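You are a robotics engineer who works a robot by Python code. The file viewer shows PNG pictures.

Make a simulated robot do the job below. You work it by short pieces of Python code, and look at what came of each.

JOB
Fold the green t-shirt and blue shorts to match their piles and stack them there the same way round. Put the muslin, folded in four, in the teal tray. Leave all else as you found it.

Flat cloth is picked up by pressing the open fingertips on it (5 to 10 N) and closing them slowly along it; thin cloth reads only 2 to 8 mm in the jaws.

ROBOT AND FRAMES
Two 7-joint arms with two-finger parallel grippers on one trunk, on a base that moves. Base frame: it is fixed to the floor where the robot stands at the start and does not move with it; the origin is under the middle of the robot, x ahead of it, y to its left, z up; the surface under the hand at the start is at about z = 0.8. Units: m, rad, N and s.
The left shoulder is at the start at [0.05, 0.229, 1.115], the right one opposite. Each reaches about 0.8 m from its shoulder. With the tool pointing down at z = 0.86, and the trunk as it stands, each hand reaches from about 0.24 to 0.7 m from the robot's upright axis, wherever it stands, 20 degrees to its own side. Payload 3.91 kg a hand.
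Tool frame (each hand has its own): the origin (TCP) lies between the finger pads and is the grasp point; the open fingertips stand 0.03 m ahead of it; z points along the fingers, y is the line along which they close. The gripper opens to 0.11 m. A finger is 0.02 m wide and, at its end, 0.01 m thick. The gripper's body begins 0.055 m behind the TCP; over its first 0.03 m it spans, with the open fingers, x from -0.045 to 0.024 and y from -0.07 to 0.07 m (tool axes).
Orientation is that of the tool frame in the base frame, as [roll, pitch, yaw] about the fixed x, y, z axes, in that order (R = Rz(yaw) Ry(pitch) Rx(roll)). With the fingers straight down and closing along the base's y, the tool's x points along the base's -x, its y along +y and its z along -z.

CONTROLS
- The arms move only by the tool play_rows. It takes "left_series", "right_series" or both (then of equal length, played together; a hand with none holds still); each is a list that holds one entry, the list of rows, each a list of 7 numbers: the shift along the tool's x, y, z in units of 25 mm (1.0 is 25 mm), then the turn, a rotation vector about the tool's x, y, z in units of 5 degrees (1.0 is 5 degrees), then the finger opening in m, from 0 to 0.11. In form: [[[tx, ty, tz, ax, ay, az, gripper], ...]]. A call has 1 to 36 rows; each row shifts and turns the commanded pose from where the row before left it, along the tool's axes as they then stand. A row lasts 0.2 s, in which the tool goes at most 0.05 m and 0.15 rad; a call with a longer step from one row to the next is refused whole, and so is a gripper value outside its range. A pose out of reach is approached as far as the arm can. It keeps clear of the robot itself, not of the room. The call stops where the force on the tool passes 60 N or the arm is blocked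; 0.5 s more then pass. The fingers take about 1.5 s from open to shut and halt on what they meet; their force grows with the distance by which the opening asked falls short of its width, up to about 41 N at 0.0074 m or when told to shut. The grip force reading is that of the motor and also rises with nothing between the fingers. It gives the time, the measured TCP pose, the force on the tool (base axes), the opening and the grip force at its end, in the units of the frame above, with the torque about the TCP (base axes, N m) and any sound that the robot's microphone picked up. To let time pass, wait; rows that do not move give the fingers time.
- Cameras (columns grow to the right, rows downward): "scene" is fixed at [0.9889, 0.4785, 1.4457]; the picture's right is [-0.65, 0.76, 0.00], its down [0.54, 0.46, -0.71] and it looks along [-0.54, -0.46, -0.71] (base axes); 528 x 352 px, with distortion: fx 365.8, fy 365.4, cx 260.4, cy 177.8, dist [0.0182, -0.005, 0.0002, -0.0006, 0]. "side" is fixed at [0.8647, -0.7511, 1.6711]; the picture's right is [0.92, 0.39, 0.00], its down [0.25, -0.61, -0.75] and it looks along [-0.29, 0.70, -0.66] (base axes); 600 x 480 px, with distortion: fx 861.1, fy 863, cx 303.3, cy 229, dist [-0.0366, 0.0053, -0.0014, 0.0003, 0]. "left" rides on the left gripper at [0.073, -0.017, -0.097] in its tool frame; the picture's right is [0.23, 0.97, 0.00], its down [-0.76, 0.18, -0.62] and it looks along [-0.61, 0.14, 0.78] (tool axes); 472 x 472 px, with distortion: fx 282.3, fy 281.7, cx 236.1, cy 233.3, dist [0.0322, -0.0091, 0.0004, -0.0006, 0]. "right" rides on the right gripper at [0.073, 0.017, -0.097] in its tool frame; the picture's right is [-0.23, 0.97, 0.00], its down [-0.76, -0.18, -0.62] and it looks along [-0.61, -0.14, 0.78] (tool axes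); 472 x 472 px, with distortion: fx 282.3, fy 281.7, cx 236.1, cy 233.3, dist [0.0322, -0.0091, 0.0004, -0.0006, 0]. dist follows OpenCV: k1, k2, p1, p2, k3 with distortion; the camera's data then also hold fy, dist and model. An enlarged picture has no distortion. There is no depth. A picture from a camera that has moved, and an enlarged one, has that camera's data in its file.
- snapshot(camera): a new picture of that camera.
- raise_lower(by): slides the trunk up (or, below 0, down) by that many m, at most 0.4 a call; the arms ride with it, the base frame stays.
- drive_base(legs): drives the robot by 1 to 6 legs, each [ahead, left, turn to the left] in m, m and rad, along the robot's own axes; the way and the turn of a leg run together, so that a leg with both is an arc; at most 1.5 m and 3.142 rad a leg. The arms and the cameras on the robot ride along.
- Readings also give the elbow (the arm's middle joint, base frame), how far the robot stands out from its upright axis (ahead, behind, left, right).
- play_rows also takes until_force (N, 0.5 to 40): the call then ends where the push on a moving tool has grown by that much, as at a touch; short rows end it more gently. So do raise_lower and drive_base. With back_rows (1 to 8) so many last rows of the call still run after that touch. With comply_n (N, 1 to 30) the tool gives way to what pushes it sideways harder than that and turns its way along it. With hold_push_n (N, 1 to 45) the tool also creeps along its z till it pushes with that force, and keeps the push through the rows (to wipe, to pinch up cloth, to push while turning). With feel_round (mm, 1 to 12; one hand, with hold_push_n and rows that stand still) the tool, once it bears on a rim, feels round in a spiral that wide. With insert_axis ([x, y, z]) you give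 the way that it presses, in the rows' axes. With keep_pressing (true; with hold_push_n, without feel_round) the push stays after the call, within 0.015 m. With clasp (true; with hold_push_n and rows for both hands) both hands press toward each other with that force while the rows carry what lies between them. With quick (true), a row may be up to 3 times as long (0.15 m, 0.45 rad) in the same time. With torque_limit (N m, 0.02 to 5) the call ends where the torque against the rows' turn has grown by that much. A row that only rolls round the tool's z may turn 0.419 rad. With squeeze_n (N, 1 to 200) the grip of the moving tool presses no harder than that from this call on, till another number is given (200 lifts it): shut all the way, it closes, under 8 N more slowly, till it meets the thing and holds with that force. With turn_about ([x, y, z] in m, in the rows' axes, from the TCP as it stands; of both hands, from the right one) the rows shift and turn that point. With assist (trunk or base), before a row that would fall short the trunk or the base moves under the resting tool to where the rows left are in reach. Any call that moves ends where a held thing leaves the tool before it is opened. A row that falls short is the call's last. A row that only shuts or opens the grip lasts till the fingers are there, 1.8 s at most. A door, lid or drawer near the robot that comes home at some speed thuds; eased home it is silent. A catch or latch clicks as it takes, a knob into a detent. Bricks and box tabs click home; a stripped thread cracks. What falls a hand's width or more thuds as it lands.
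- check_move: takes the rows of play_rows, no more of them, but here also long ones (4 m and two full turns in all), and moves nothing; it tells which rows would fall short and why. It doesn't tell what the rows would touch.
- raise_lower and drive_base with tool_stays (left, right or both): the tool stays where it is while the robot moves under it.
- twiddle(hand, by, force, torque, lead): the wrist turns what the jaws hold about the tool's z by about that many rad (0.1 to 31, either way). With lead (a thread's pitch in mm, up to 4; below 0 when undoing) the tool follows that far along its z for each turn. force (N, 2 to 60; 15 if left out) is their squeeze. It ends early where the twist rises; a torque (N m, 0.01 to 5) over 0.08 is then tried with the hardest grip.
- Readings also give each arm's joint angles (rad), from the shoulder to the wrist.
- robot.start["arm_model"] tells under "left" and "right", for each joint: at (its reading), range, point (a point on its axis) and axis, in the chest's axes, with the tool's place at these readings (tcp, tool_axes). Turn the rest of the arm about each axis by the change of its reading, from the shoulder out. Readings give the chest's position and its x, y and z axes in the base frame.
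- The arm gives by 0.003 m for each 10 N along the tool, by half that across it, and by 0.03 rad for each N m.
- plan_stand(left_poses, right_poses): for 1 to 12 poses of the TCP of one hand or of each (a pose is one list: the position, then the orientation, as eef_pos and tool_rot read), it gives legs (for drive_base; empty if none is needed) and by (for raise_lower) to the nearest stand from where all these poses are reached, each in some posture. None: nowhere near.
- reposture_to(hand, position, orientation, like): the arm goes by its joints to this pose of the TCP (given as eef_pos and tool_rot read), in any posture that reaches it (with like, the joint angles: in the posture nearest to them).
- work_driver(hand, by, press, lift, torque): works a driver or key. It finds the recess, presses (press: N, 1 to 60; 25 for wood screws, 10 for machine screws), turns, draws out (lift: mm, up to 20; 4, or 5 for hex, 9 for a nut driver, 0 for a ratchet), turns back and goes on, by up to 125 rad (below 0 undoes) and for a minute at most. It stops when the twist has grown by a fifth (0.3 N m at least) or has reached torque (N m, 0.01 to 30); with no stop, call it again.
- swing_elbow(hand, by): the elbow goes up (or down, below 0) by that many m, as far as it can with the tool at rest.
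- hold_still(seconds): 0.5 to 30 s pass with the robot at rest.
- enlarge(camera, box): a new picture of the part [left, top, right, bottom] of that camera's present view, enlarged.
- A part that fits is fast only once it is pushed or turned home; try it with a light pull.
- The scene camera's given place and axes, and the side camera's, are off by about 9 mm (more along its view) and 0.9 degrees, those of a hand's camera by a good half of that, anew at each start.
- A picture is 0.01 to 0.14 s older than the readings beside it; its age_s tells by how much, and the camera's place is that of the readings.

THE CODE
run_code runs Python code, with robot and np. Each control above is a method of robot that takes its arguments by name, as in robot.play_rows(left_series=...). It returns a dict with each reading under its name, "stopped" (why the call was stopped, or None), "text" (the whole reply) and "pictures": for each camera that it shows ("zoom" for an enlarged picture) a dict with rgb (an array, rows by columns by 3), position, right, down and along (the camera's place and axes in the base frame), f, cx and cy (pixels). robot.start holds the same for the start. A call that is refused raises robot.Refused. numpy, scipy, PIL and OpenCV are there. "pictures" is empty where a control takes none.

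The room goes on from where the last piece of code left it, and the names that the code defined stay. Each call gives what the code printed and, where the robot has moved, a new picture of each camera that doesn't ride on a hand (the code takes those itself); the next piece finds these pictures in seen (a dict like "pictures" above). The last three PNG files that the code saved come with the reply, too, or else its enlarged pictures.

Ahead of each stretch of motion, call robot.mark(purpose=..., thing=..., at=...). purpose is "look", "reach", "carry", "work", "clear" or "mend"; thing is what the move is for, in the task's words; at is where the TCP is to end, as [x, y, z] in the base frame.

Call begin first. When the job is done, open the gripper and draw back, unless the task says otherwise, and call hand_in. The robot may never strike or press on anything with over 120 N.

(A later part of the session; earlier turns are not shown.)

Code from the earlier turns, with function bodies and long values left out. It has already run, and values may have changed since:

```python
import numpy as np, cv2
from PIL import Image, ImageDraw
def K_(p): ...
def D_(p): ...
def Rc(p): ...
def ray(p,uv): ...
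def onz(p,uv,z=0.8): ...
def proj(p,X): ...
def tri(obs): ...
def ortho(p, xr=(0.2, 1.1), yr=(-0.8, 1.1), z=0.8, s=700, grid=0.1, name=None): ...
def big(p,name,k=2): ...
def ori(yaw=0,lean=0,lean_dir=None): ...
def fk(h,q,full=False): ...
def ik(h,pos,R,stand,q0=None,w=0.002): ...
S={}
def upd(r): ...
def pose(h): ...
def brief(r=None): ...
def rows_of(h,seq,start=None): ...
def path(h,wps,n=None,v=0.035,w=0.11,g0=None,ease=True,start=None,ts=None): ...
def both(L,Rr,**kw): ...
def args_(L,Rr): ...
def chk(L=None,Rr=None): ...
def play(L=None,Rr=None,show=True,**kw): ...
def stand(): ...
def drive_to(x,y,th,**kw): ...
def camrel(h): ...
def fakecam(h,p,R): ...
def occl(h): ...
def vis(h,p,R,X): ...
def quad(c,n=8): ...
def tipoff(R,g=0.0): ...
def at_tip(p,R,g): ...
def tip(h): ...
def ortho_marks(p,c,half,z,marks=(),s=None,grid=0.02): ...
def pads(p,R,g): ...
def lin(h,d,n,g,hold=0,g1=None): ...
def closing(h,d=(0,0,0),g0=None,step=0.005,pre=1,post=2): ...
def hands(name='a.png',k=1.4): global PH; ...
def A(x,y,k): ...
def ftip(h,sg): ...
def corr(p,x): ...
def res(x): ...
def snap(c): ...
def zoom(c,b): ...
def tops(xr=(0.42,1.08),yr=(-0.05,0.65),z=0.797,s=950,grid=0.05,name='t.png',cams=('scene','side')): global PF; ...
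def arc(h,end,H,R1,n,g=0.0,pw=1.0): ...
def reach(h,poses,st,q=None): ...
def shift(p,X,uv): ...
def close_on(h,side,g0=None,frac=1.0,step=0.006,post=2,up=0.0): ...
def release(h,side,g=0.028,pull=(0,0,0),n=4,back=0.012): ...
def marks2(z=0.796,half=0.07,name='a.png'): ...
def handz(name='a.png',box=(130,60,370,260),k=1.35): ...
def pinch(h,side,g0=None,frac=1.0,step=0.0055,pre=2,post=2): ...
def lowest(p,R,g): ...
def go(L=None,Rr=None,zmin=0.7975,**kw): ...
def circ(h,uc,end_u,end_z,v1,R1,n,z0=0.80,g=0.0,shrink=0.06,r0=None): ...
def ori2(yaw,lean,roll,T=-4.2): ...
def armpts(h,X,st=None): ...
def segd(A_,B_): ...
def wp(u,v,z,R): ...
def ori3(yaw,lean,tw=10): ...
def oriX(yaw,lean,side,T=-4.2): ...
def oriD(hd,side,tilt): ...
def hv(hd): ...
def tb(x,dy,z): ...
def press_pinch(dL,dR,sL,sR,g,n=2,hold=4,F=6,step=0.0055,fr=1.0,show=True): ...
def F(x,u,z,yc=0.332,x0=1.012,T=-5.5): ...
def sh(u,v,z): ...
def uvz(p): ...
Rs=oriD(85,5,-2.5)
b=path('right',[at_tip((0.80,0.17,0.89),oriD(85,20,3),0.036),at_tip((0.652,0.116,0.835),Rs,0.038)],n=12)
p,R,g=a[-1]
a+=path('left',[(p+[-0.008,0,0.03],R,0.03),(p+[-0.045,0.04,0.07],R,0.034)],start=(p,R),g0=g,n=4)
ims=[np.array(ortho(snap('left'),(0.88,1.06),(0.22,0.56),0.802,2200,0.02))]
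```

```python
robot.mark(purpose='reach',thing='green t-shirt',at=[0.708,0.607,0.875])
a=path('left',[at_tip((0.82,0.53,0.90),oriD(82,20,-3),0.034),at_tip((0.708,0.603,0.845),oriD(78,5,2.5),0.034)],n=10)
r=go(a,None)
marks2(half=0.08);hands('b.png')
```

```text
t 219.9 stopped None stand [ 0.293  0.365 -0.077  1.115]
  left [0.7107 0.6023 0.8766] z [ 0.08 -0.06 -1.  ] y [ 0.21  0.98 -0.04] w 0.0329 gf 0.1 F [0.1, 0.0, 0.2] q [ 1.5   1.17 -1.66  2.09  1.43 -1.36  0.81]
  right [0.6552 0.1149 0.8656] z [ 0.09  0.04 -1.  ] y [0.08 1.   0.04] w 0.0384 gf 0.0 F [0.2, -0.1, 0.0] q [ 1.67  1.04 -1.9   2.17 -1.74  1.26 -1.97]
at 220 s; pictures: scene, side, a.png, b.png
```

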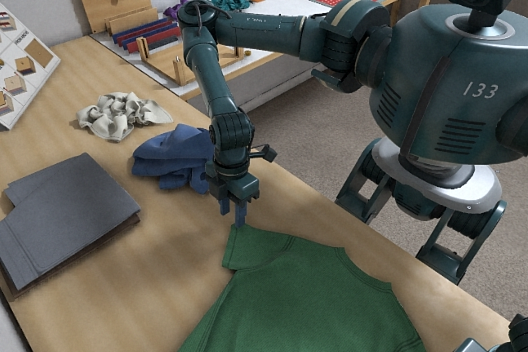

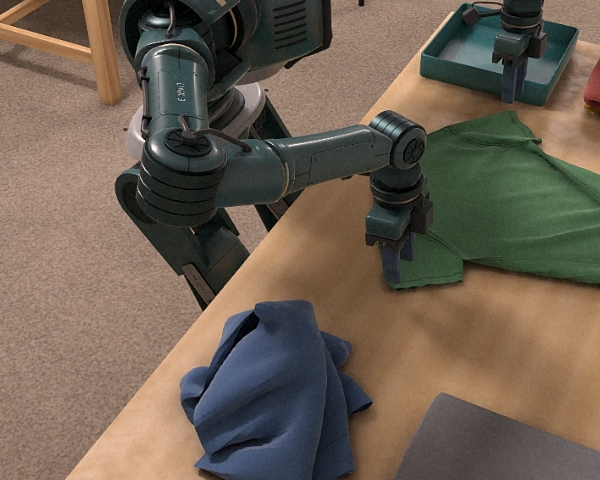

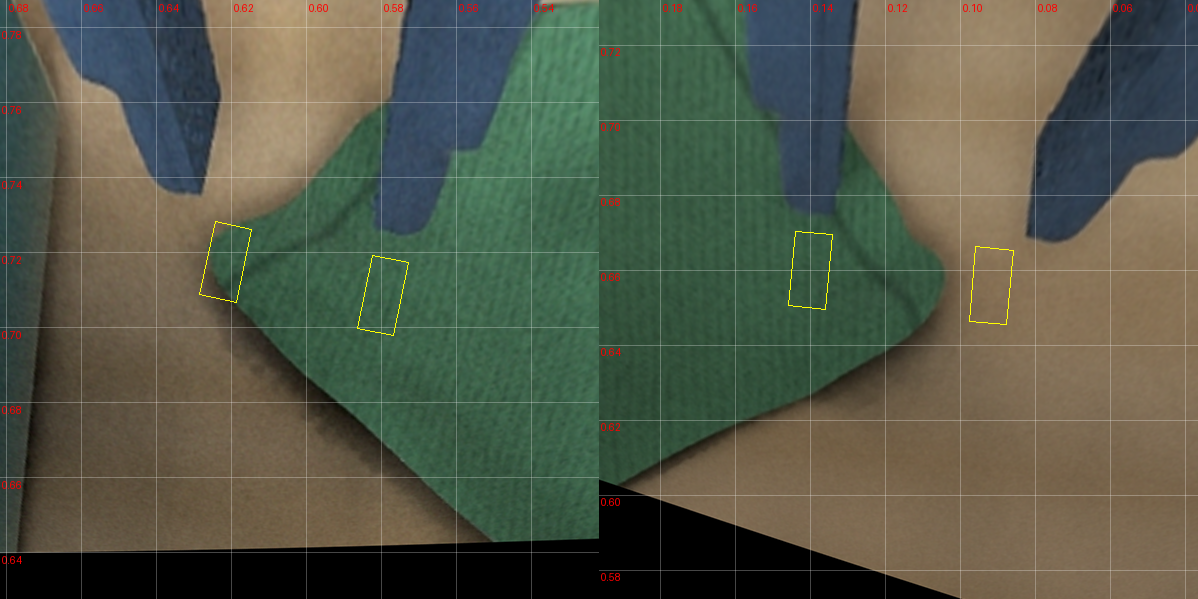

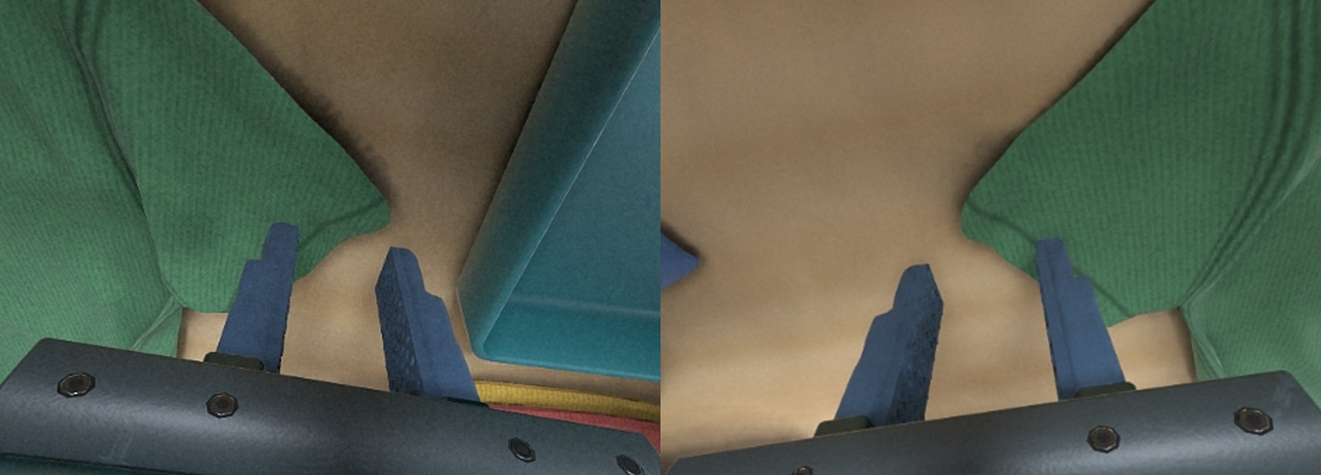

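```python
robot.mark(purpose='reach',thing='green t-shirt',at=[0.715,0.616,0.827])
tl,tr=tip('left'),tip('right')
a=path('left',[at_tip((tl[0]+0.004,tl[1]+0.014,0.822),pose('left')[1],0.036),at_tip((tl[0]+0.004,tl[1]+0.014,0.805),pose('left')[1],0.036)],n=4)
b=path('right',[at_tip((tr[0]+0.002,tr[1]-0.001,0.805),pose('right')[1],0.036)],n=4)
r=go(a,b)
r=press_pinch((0,0,-0.006),(0,0,-0.006),-1,1,0.036)
```

```text
t 221.2 stopped None stand [ 0.293  0.365 -0.077  1.115]
  left [0.7145 0.6164 0.8349] z [ 0.07 -0.06 -1.  ] y [ 0.21  0.98 -0.04] w 0.036 gf 0.1 F [-0.2, -0.2, 0.2] q [ 1.41  1.17 -1.69  2.04  1.36 -1.27  0.77]
  right [0.6564 0.114  0.8356] z [ 0.09  0.04 -1.  ] y [0.08 1.   0.04] w 0.0355 gf 0.0 F [0.1, 0.1, 0.0] q [ 1.6   1.02 -1.93  2.14 -1.81  1.21 -1.96]
t 222.5 stopped None stand [ 0.293  0.365 -0.077  1.115]
  left [0.7146 0.6165 0.8293] z [ 0.07 -0.06 -1.  ] y [ 0.21  0.98 -0.04] w 0.036 gf 0.2 F [-0.8, 0.4, 6.2] q [ 1.4   1.17 -1.69  2.03  1.35 -1.25  0.76]
  right [0.6573 0.1147 0.8286] z [ 0.09  0.04 -0.99] y [0.08 1.   0.05] w 0.0353 gf 0.1 F [0.5, 0.1, 4.6] q [ 1.58  1.01 -1.94  2.13 -1.83  1.19 -1.96]
[array([0.7113, 0.6159, 0.799 ]), array([0.6541, 0.1163, 0.7982])]
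t 225.2 stopped None stand [ 0.292  0.365 -0.077  1.115]
  left [0.7113 0.6001 0.8298] z [ 0.08 -0.05 -1.  ] y [ 0.21  0.98 -0.04] w 0.0024 gf 41.0 F [0.6, 0.9, 6.5] q [ 1.39  1.13 -1.69  2.05  1.33 -1.27  0.82]
  right [0.6588 0.1305 0.8292] z [ 0.09  0.04 -1.  ] y [0.09 1.   0.04] w 0.0024 gf 40.6 F [-0.5, -1.1, 5.0] q [ 1.58  0.96 -1.92  2.13 -1.83  1.21 -1.92]
[array([0.708 , 0.5997, 0.7994]), array([0.6558, 0.1321, 0.7988])]
at 225 s; pictures: scene, side, b.png, a.png
```

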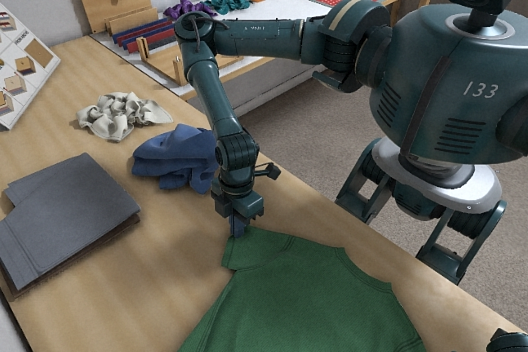

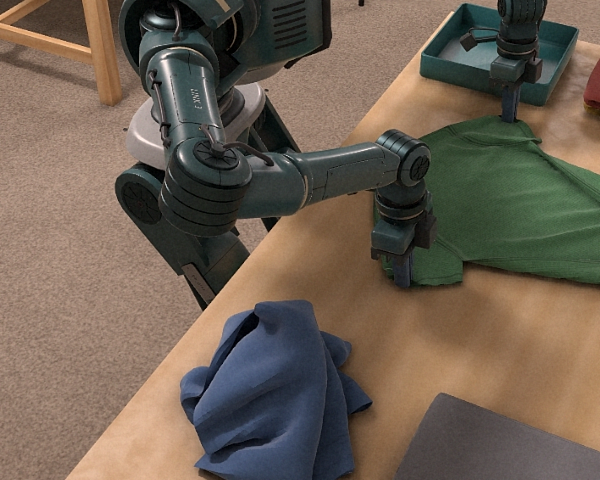

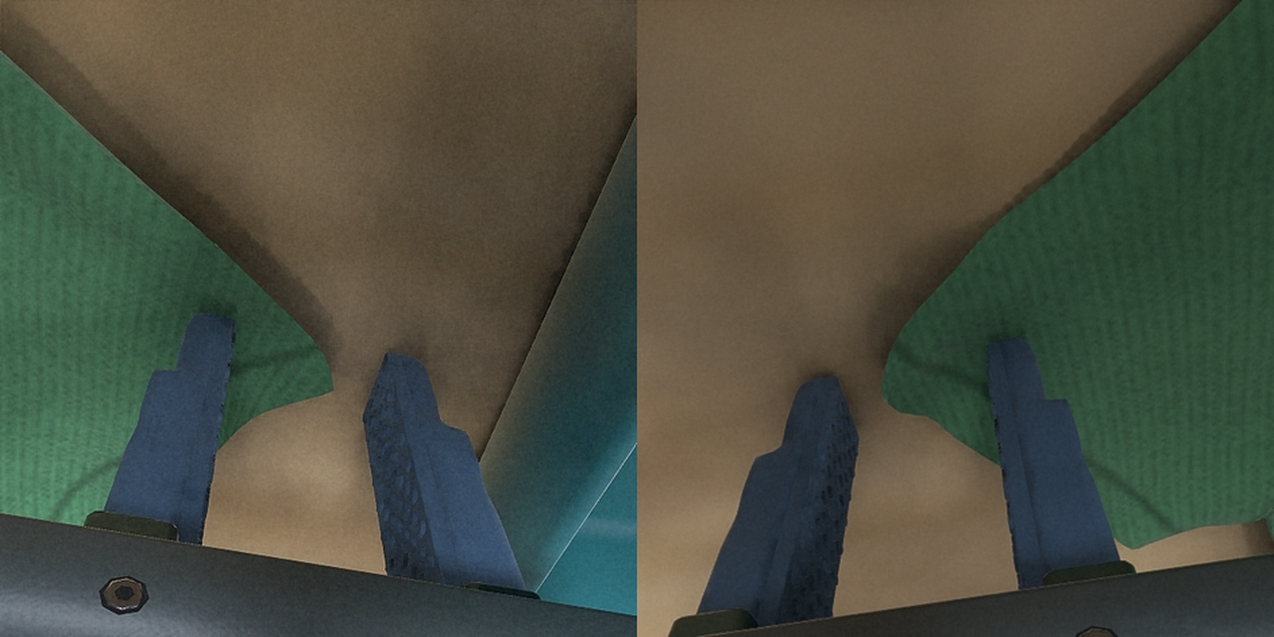

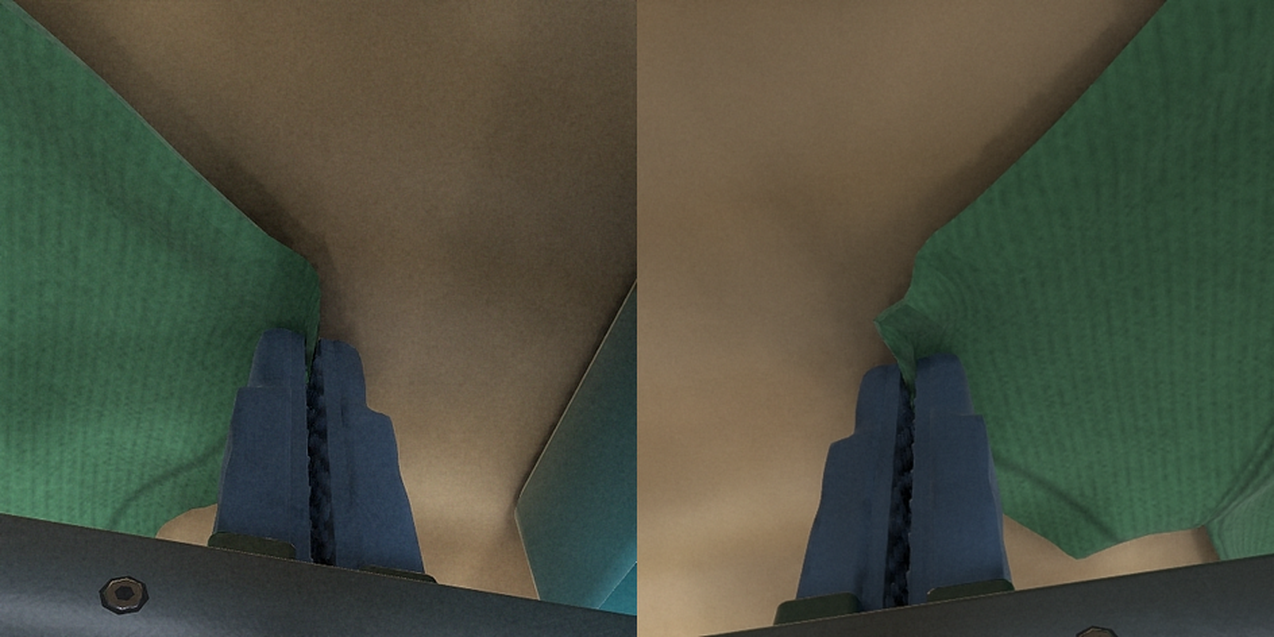

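```python
print(uvz(tip('left')),uvz(tip('right')))
robot.mark(purpose='work',thing='green t-shirt',at=sh(0.043,-0.373,0.85).tolist())
b=circ('right',-0.094,0.043,0.82,-0.373,oriD(85,5,2),16,shrink=0.04)
r=go(None,b)
hands('b.png');tops(xr=(0.46,0.98),yr=(0.1,0.70),s=1250)
```

```text
[ 0.23349827 -0.32694892  0.79943795] [-0.23694106 -0.33574866  0.79884741]
t 229.2 stopped None stand [ 0.293  0.365 -0.077  1.116]
  left [0.7113 0.6001 0.8298] z [ 0.08 -0.05 -1.  ] y [ 0.21  0.98 -0.04] w 0.0024 gf 41.3 F [0.4, 1.0, 6.9] q [ 1.39  1.13 -1.69  2.05  1.33 -1.27  0.82]
  right [0.6477 0.4155 0.8486] z [ 0.08 -0.04 -1.  ] y [ 0.09  1.   -0.03] w 0.0024 gf 40.8 F [0.0, 0.2, 0.4] q [ 1.61 -0.02 -1.85  1.72 -1.66  1.34 -1.38]
at 229 s; pictures: scene, side, b.png, t.png
```

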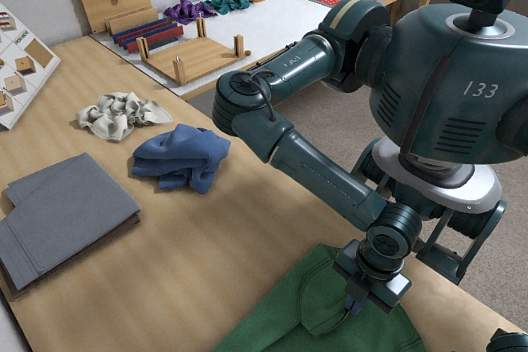

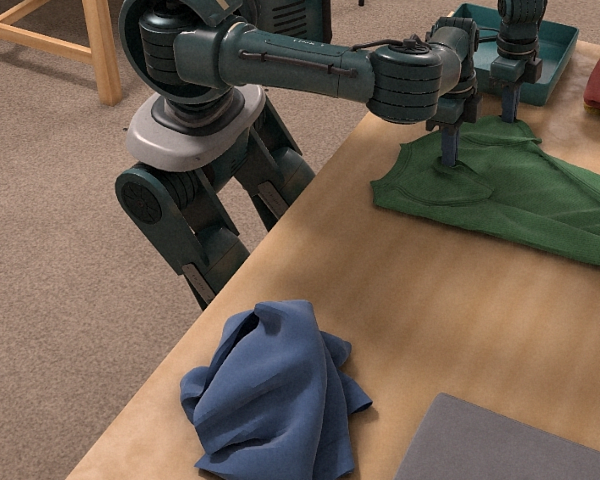

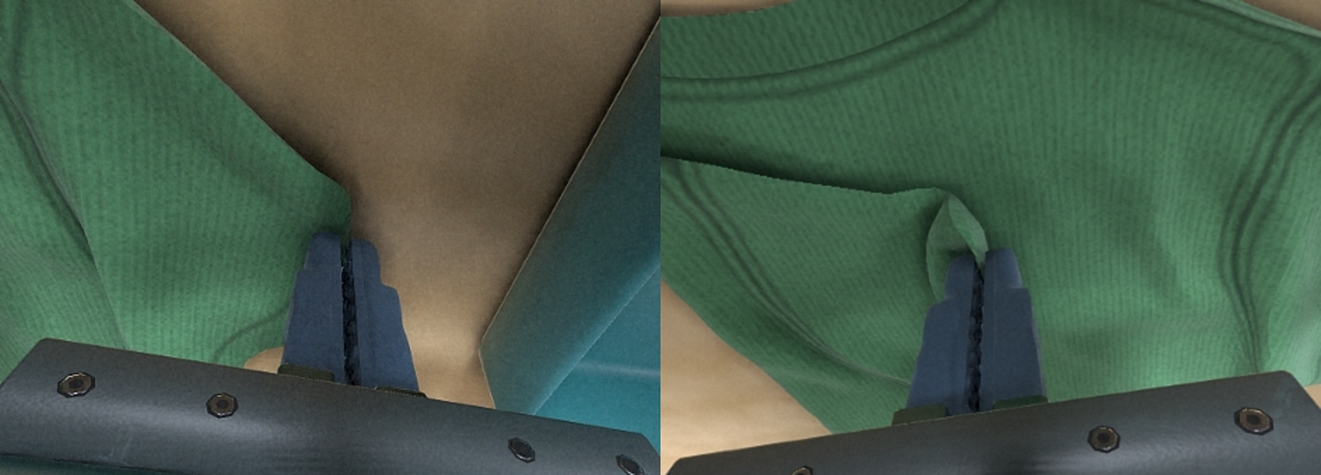

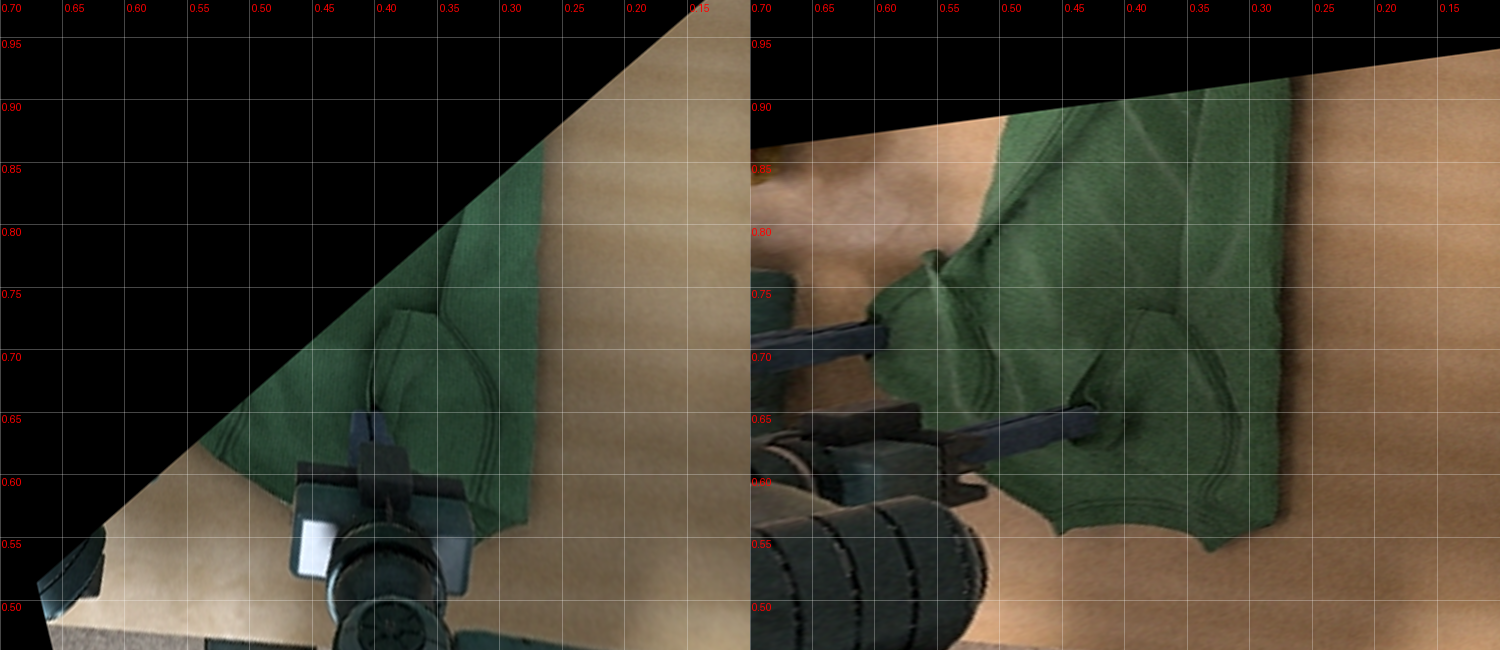

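```python
robot.mark(purpose='clear',thing='green t-shirt',at=[0.585,0.27,0.90])
b=release('right',-1,g=0.026,pull=(0.0,0.012,-0.005),n=4,back=0.012)
p,R,g=b[-1]
Rr1=oriD(-4,-15,-7.5)
print(Rr1.as_matrix().round(2))
st=stand()
reach('right',[at_tip((0.62,0.36,0.87),oriD(55,-5,0),0),at_tip((0.58,0.24,0.87),Rr1,0),at_tip((0.575,0.30,0.80),Rr1,0),at_tip((0.58,0.30,1.03),Rr1,0),at_tip((0.87,0.28,0.82),oriD(-4,-15,5),0)],st)
for hd,sd in((-4,15),(176,-15)):
  reach('left',[at_tip((0.578,0.455,0.80),oriD(hd,sd,-7.5 if hd<90 else 7.5),0),at_tip((0.58,0.455,1.03),oriD(hd,sd,0),0),at_tip((0.87,0.435,0.82),oriD(hd,sd,0),0)],st)
```

```text
[[ 0.03  0.99  0.14]
 [ 0.97 -0.07  0.25]
 [ 0.26  0.13 -0.96]]
  right [0.617 0.362 0.9  ] [ 1.67  0.24 -1.75  1.94 -1.47  1.34 -0.93] 0.0 0.0
  right [0.576 0.242 0.901] [ 1.57  0.85 -1.72  2.47 -1.82  1.23  0.07] 0.002 0.009
  right [0.571 0.302 0.831] [ 1.37  0.58 -1.82  2.36 -2.14  1.22  0.27] 0.0 0.0
  right [0.576 0.302 1.061] [ 1.81  0.57 -1.28  2.3  -1.32  1.51  0.19] 0.0 0.0
  right [0.873 0.282 0.851] [ 1.4   0.16 -1.5   0.83 -1.46  1.39 -0.93] 0.0 0.0
  left [0.574 0.453 0.831] [ 1.4   0.86 -1.88  2.47  0.99 -1.15  0.13] 0.002 0.008
  left [0.58  0.453 1.062] [ 1.86  0.86 -1.33  2.35  2.04 -1.49 -0.01] 0.0 0.0
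  left [0.87  0.433 0.852] [ 1.44  0.45 -1.62  1.17  1.71 -1.26 -0.88] 0.0 0.0
  left [0.574 0.453 0.831] [ 0.63  0.82 -1.09  2.47  0.9  -1.58  2.96] 0.002 0.008
  left [0.58  0.453 1.062] [ 2.34  0.86 -1.84  2.35  2.2  -1.22  2.96] 0.0 0.0
  left [0.87  0.433 0.852] [ 1.64  0.4  -1.99  1.17  2.02 -1.07  2.2 ] 0.0 0.0
at 229 s; pictures: none, as the robot has not moved
```

```python
b=release('right',-1,g=0.026,pull=(0.0,0.012,-0.005),n=4,back=0.012)
p,R,g=b[-1]
b+=path('right',[(p+[0,0,0.03],R,0.03),at_tip((0.62,0.32,0.885),oriD(45,-5,-3),0.036),at_tip((0.60,0.17,0.88),oriD(-4,-10,-7.5),0.04)],start=(p,R),g0=g,n=16)
r=go(None,b)
tops(xr=(0.46,0.98),yr=(0.1,0.70),s=1250)
```

```text
t 234.3 stopped None stand [ 0.293  0.365 -0.077  1.116]
  left [0.7113 0.6001 0.8298] z [ 0.08 -0.05 -1.  ] y [ 0.21  0.98 -0.04] w 0.0024 gf 41.1 F [0.3, 0.7, 6.8] q [ 1.39  1.13 -1.69  2.05  1.33 -1.27  0.82]
  right [0.5969 0.1741 0.9111] z [ 0.14  0.16 -0.98] y [ 0.99 -0.07  0.13] w 0.0386 gf 0.1 F [-0.1, 0.2, 0.0] q [ 1.7   1.05 -1.79  2.44 -1.71  1.26 -0.18]
at 234 s; pictures: scene, side, t.png
```

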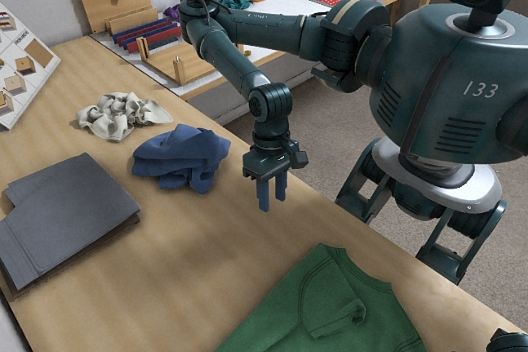

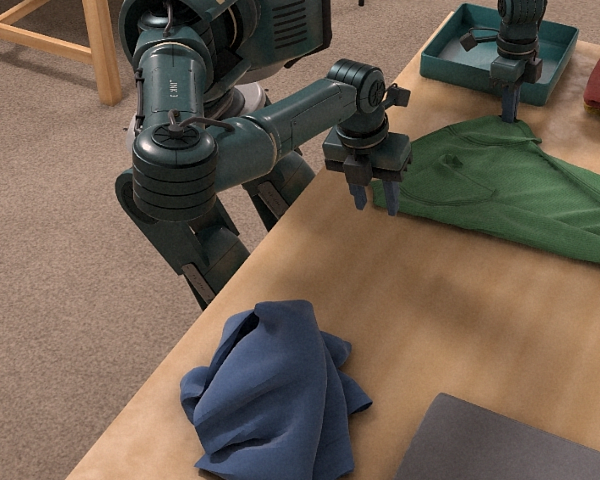

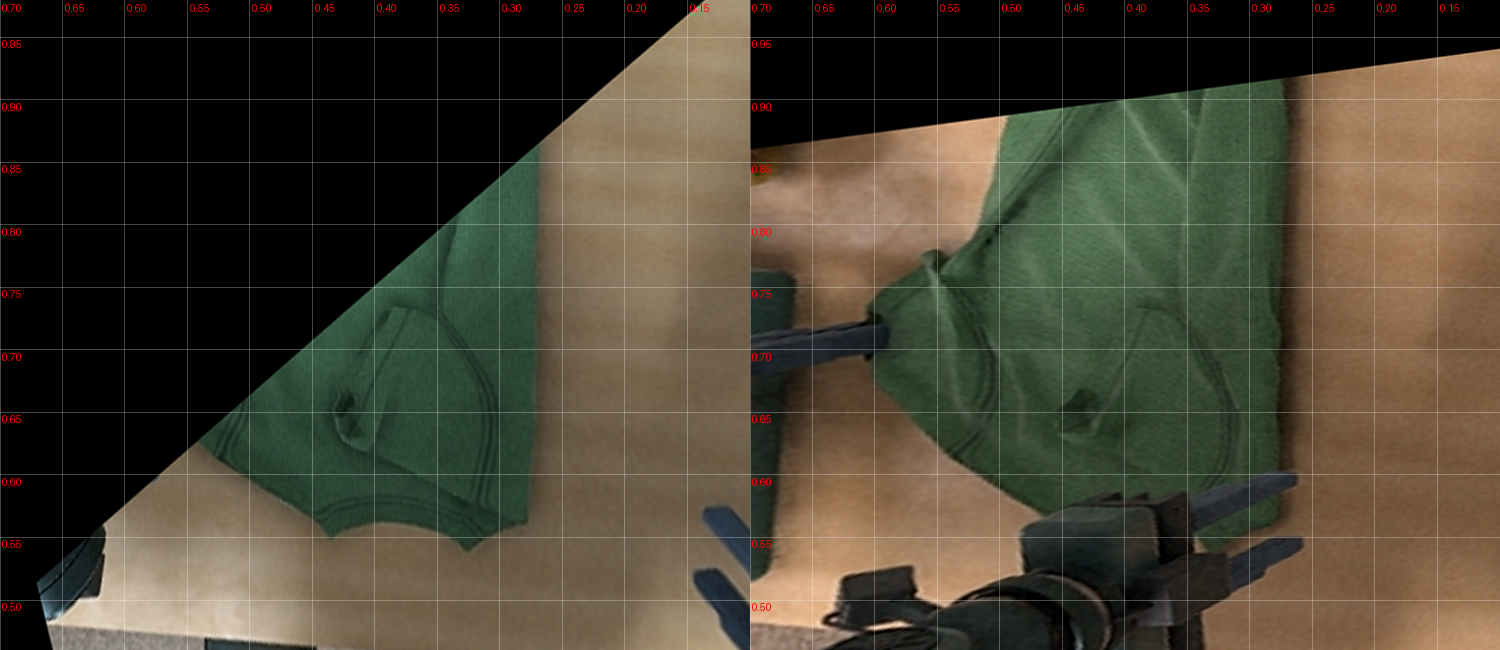

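```python
robot.mark(purpose='work',thing='green t-shirt',at=sh(-0.036,-0.368,0.855).tolist())
a=circ('left',0.097,-0.036,0.826,-0.368,oriD(86,5,1),16,shrink=0.0)
r=go(a,None)
hands('b.png');tops(xr=(0.46,0.98),yr=(0.1,0.70),s=1250)
```

```text
t 238.1 stopped None stand [ 0.293  0.365 -0.077  1.116]
  left [0.6464 0.3352 0.854 ] z [ 0.09 -0.03 -1.  ] y [ 0.07  1.   -0.02] w 0.0024 gf 40.9 F [0.2, -0.3, 0.2] q [ 1.46  0.29 -1.71  1.96  1.32 -1.44  1.7 ]
  right [0.5972 0.1742 0.9112] z [ 0.14  0.16 -0.98] y [ 0.99 -0.06  0.13] w 0.0386 gf 0.1 F [-0.2, 0.2, 0.4] q [ 1.7   1.06 -1.79  2.44 -1.71  1.25 -0.19]
at 239 s; pictures: scene, side, b.png, t.png
```

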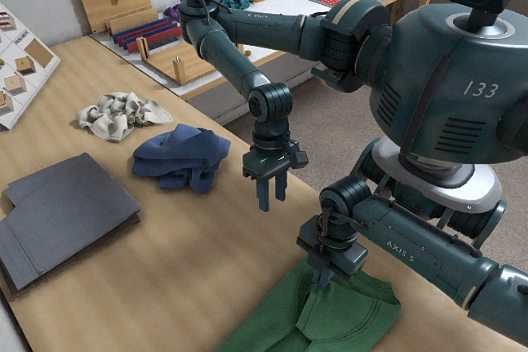

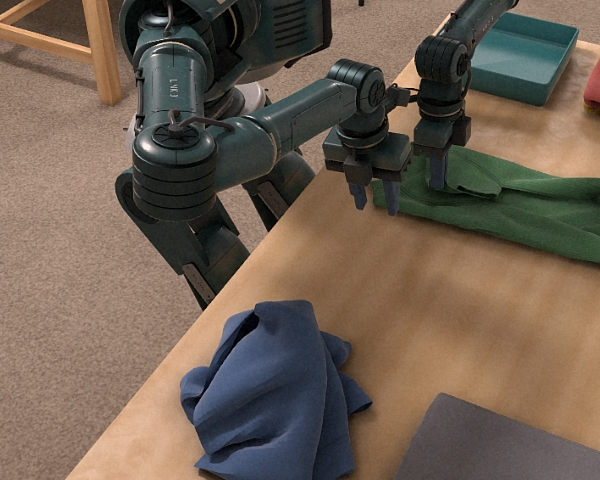

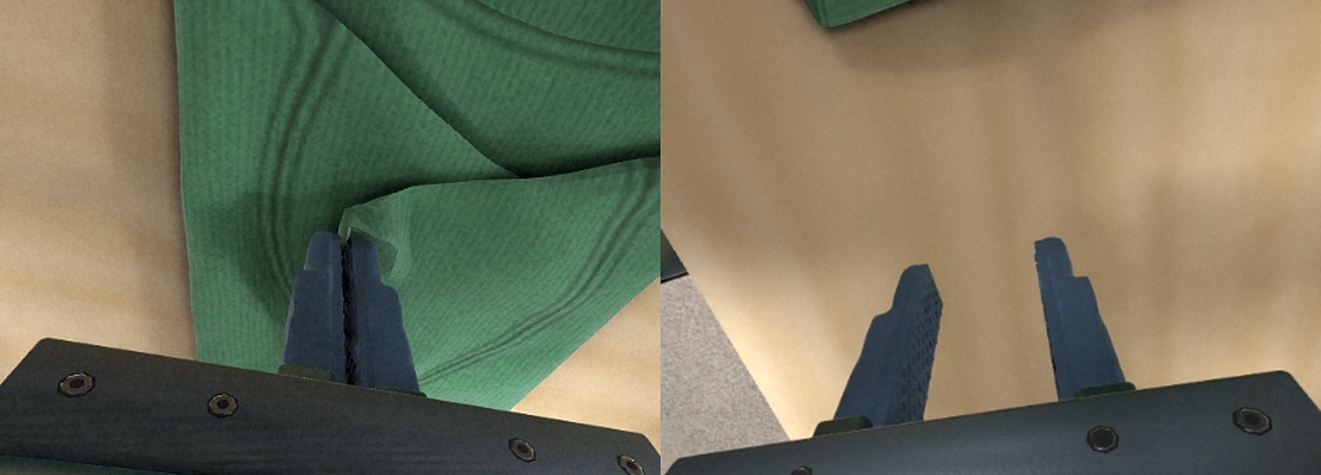

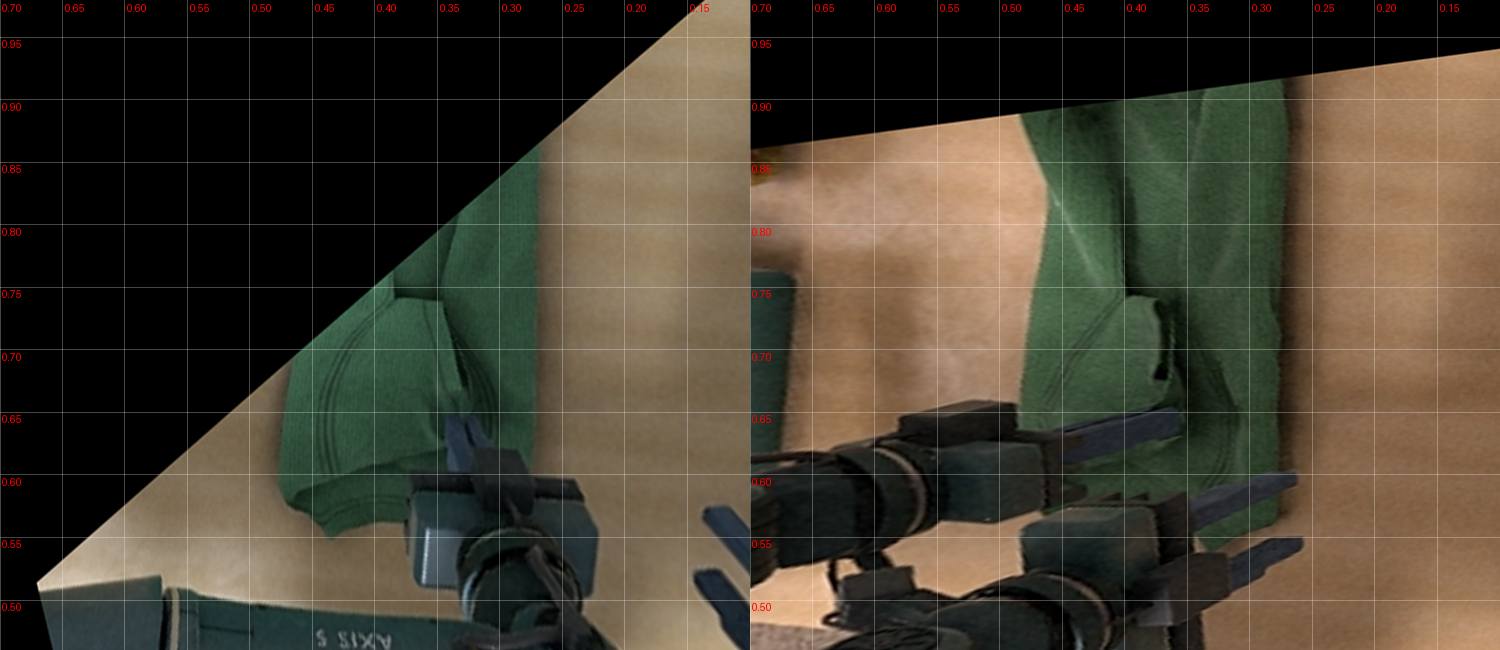

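```python
z=zoom('side',[420,130,600,280]);Image.fromarray(z['rgb']).resize((1000,800)).save('a.png')
z=zoom('scene',[200,220,420,352]);Image.fromarray(z['rgb']).resize((1056,704)).save('b.png')
```

```text
at 241 s; pictures: a.png, b.png
```

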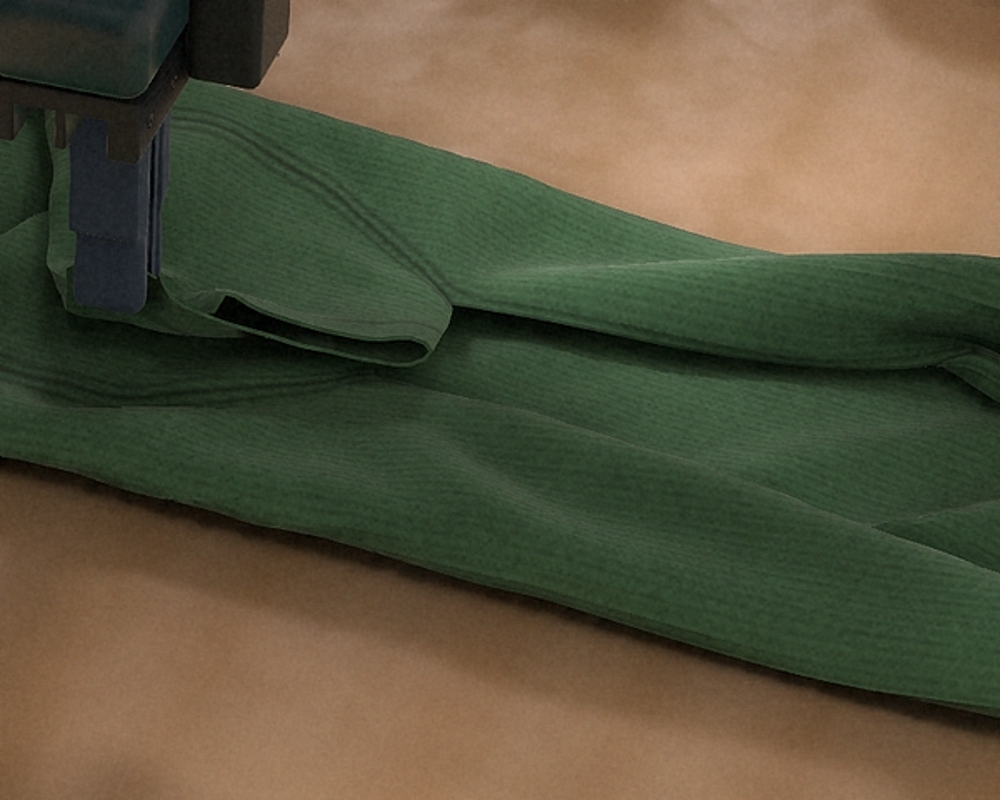

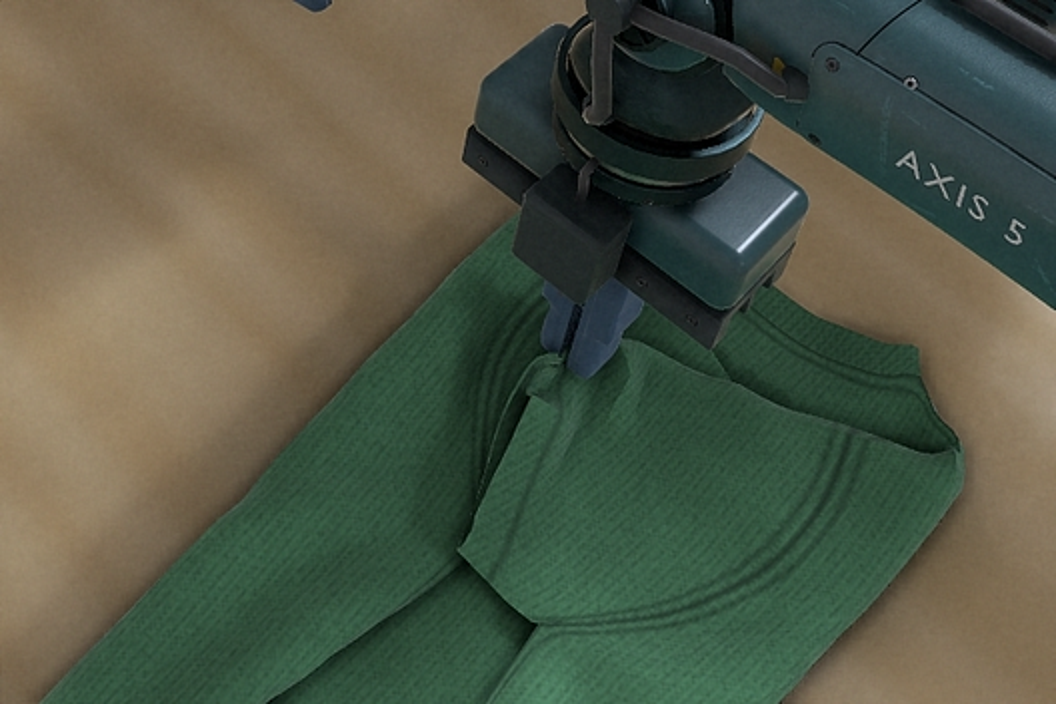

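```python
robot.mark(purpose='work',thing='green t-shirt',at=[0.63,0.322,0.85])
r=go(lin('left',(-0.017,-0.013,-0.003),3,0.0),None)
z=zoom('side',[420,130,600,280]);Image.fromarray(z['rgb']).resize((1000,800)).save('a.png');tops(xr=(0.46,0.98),yr=(0.1,0.70),s=1250)
```

```text
t 241.9 stopped None stand [ 0.293  0.365 -0.077  1.116]
  left [0.6294 0.3221 0.8516] z [ 0.08 -0.03 -1.  ] y [ 0.07  1.   -0.02] w 0.0024 gf 41.2 F [0.0, -0.2, 0.2] q [ 1.45  0.24 -1.71  1.96  1.31 -1.45  1.76]
  right [0.5972 0.1742 0.9113] z [ 0.14  0.16 -0.98] y [ 0.99 -0.06  0.13] w 0.0386 gf 0.1 F [-0.4, 0.3, 0.1] q [ 1.7   1.06 -1.79  2.44 -1.71  1.25 -0.19]
at 242 s; pictures: scene, side, a.png, t.png
```

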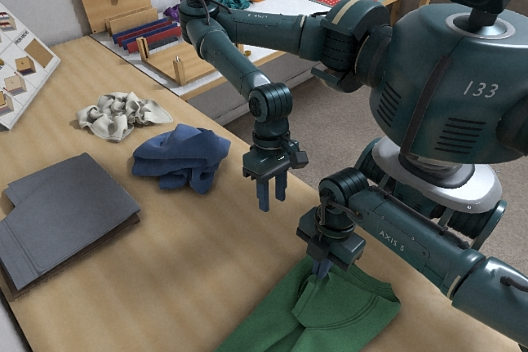

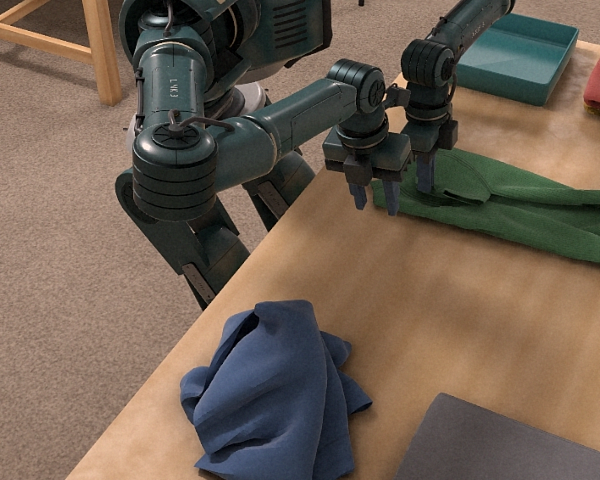

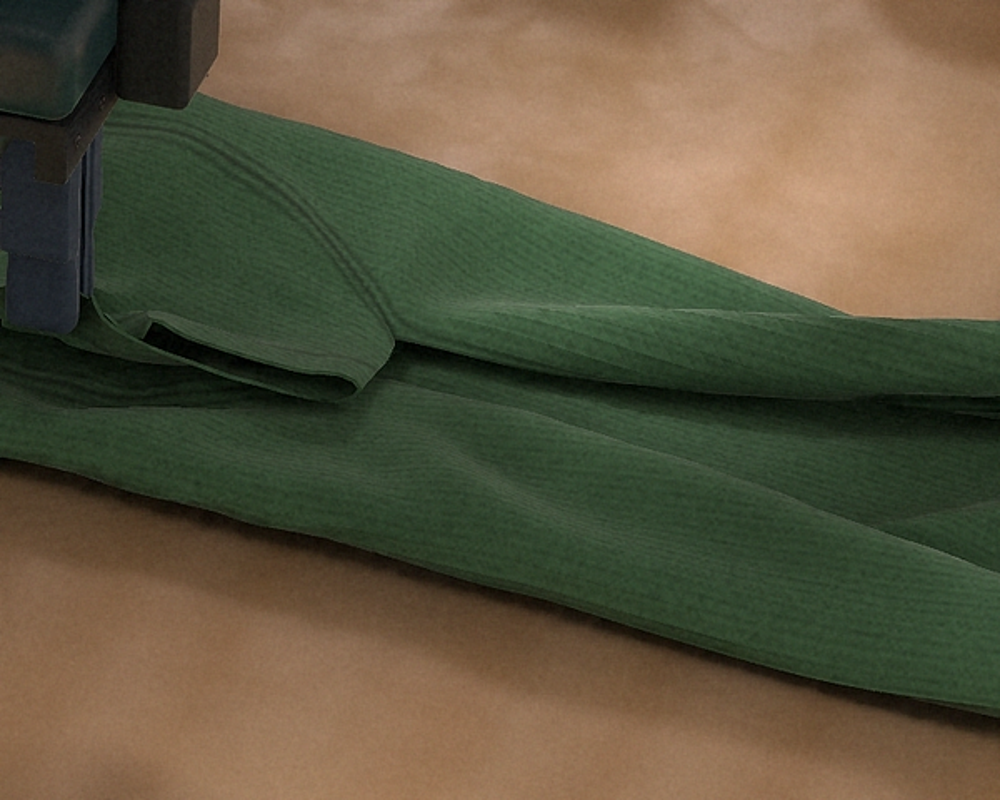

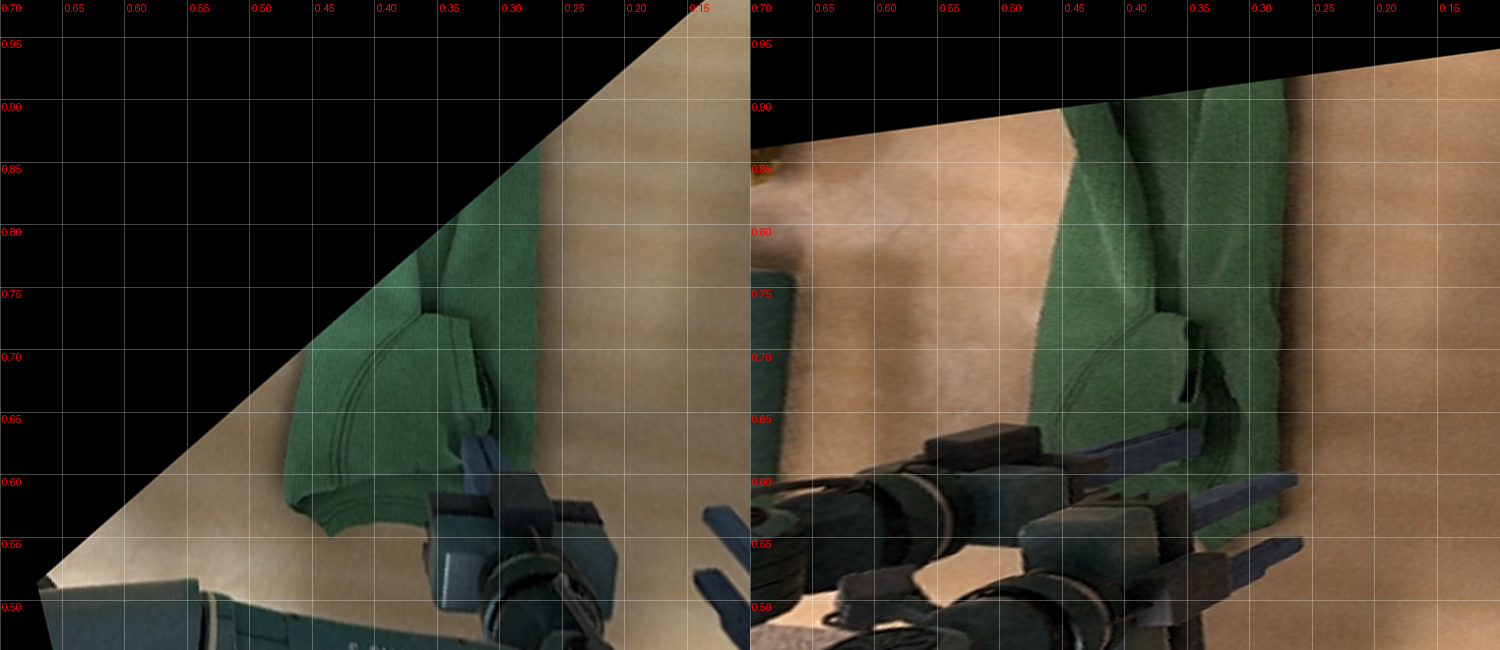

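```python
robot.mark(purpose='reach',thing='green t-shirt',at=[0.58,0.455,0.87])
a=release('left',1,g=0.026,pull=(0.002,0.003,-0.002),n=4,back=0.012)
p,R,g=a[-1]
a+=path('left',[(p+[0,0,0.03],R,0.03),at_tip((0.615,0.39,0.88),oriD(45,7,-3),0.036),at_tip((0.590,0.452,0.845),oriD(-2,8,-6),0.042)],start=(p,R),g0=g,n=16)
pr,Rr=pose('right')
b=[(pr,Rr,0.04)]*(len(a)-9)+path('right',[at_tip((0.59,0.25,0.865),oriD(-4,-9,-7),0.042),at_tip((0.575,0.292,0.845),oriD(-4,-9,-6),0.042)],n=9,g0=0.04)
r=go(a,b)
marks2(z=0.80,half=0.07);hands('b.png');tops(xr=(0.46,0.98),yr=(0.1,0.70),s=1250)
```

```text
t 247.3 stopped None stand [ 0.293  0.365 -0.077  1.117]
  left [0.5862 0.4472 0.8766] z [ 0.1  -0.14 -0.99] y [ 0.99 -0.03  0.11] w 0.0425 gf 0.0 F [-0.3, -0.3, 0.4] q [ 1.55  0.74 -1.78  2.46  1.25 -1.33  0.22]
  right [0.5724 0.298  0.8762] z [ 0.12  0.15 -0.98] y [ 0.99 -0.07  0.11] w 0.0415 gf 0.0 F [0.1, 0.2, -0.1] q [ 1.57  0.51 -1.8   2.36 -1.88  1.29  0.31]
at 247 s; pictures: scene, side, a.png, b.png, t.png
```

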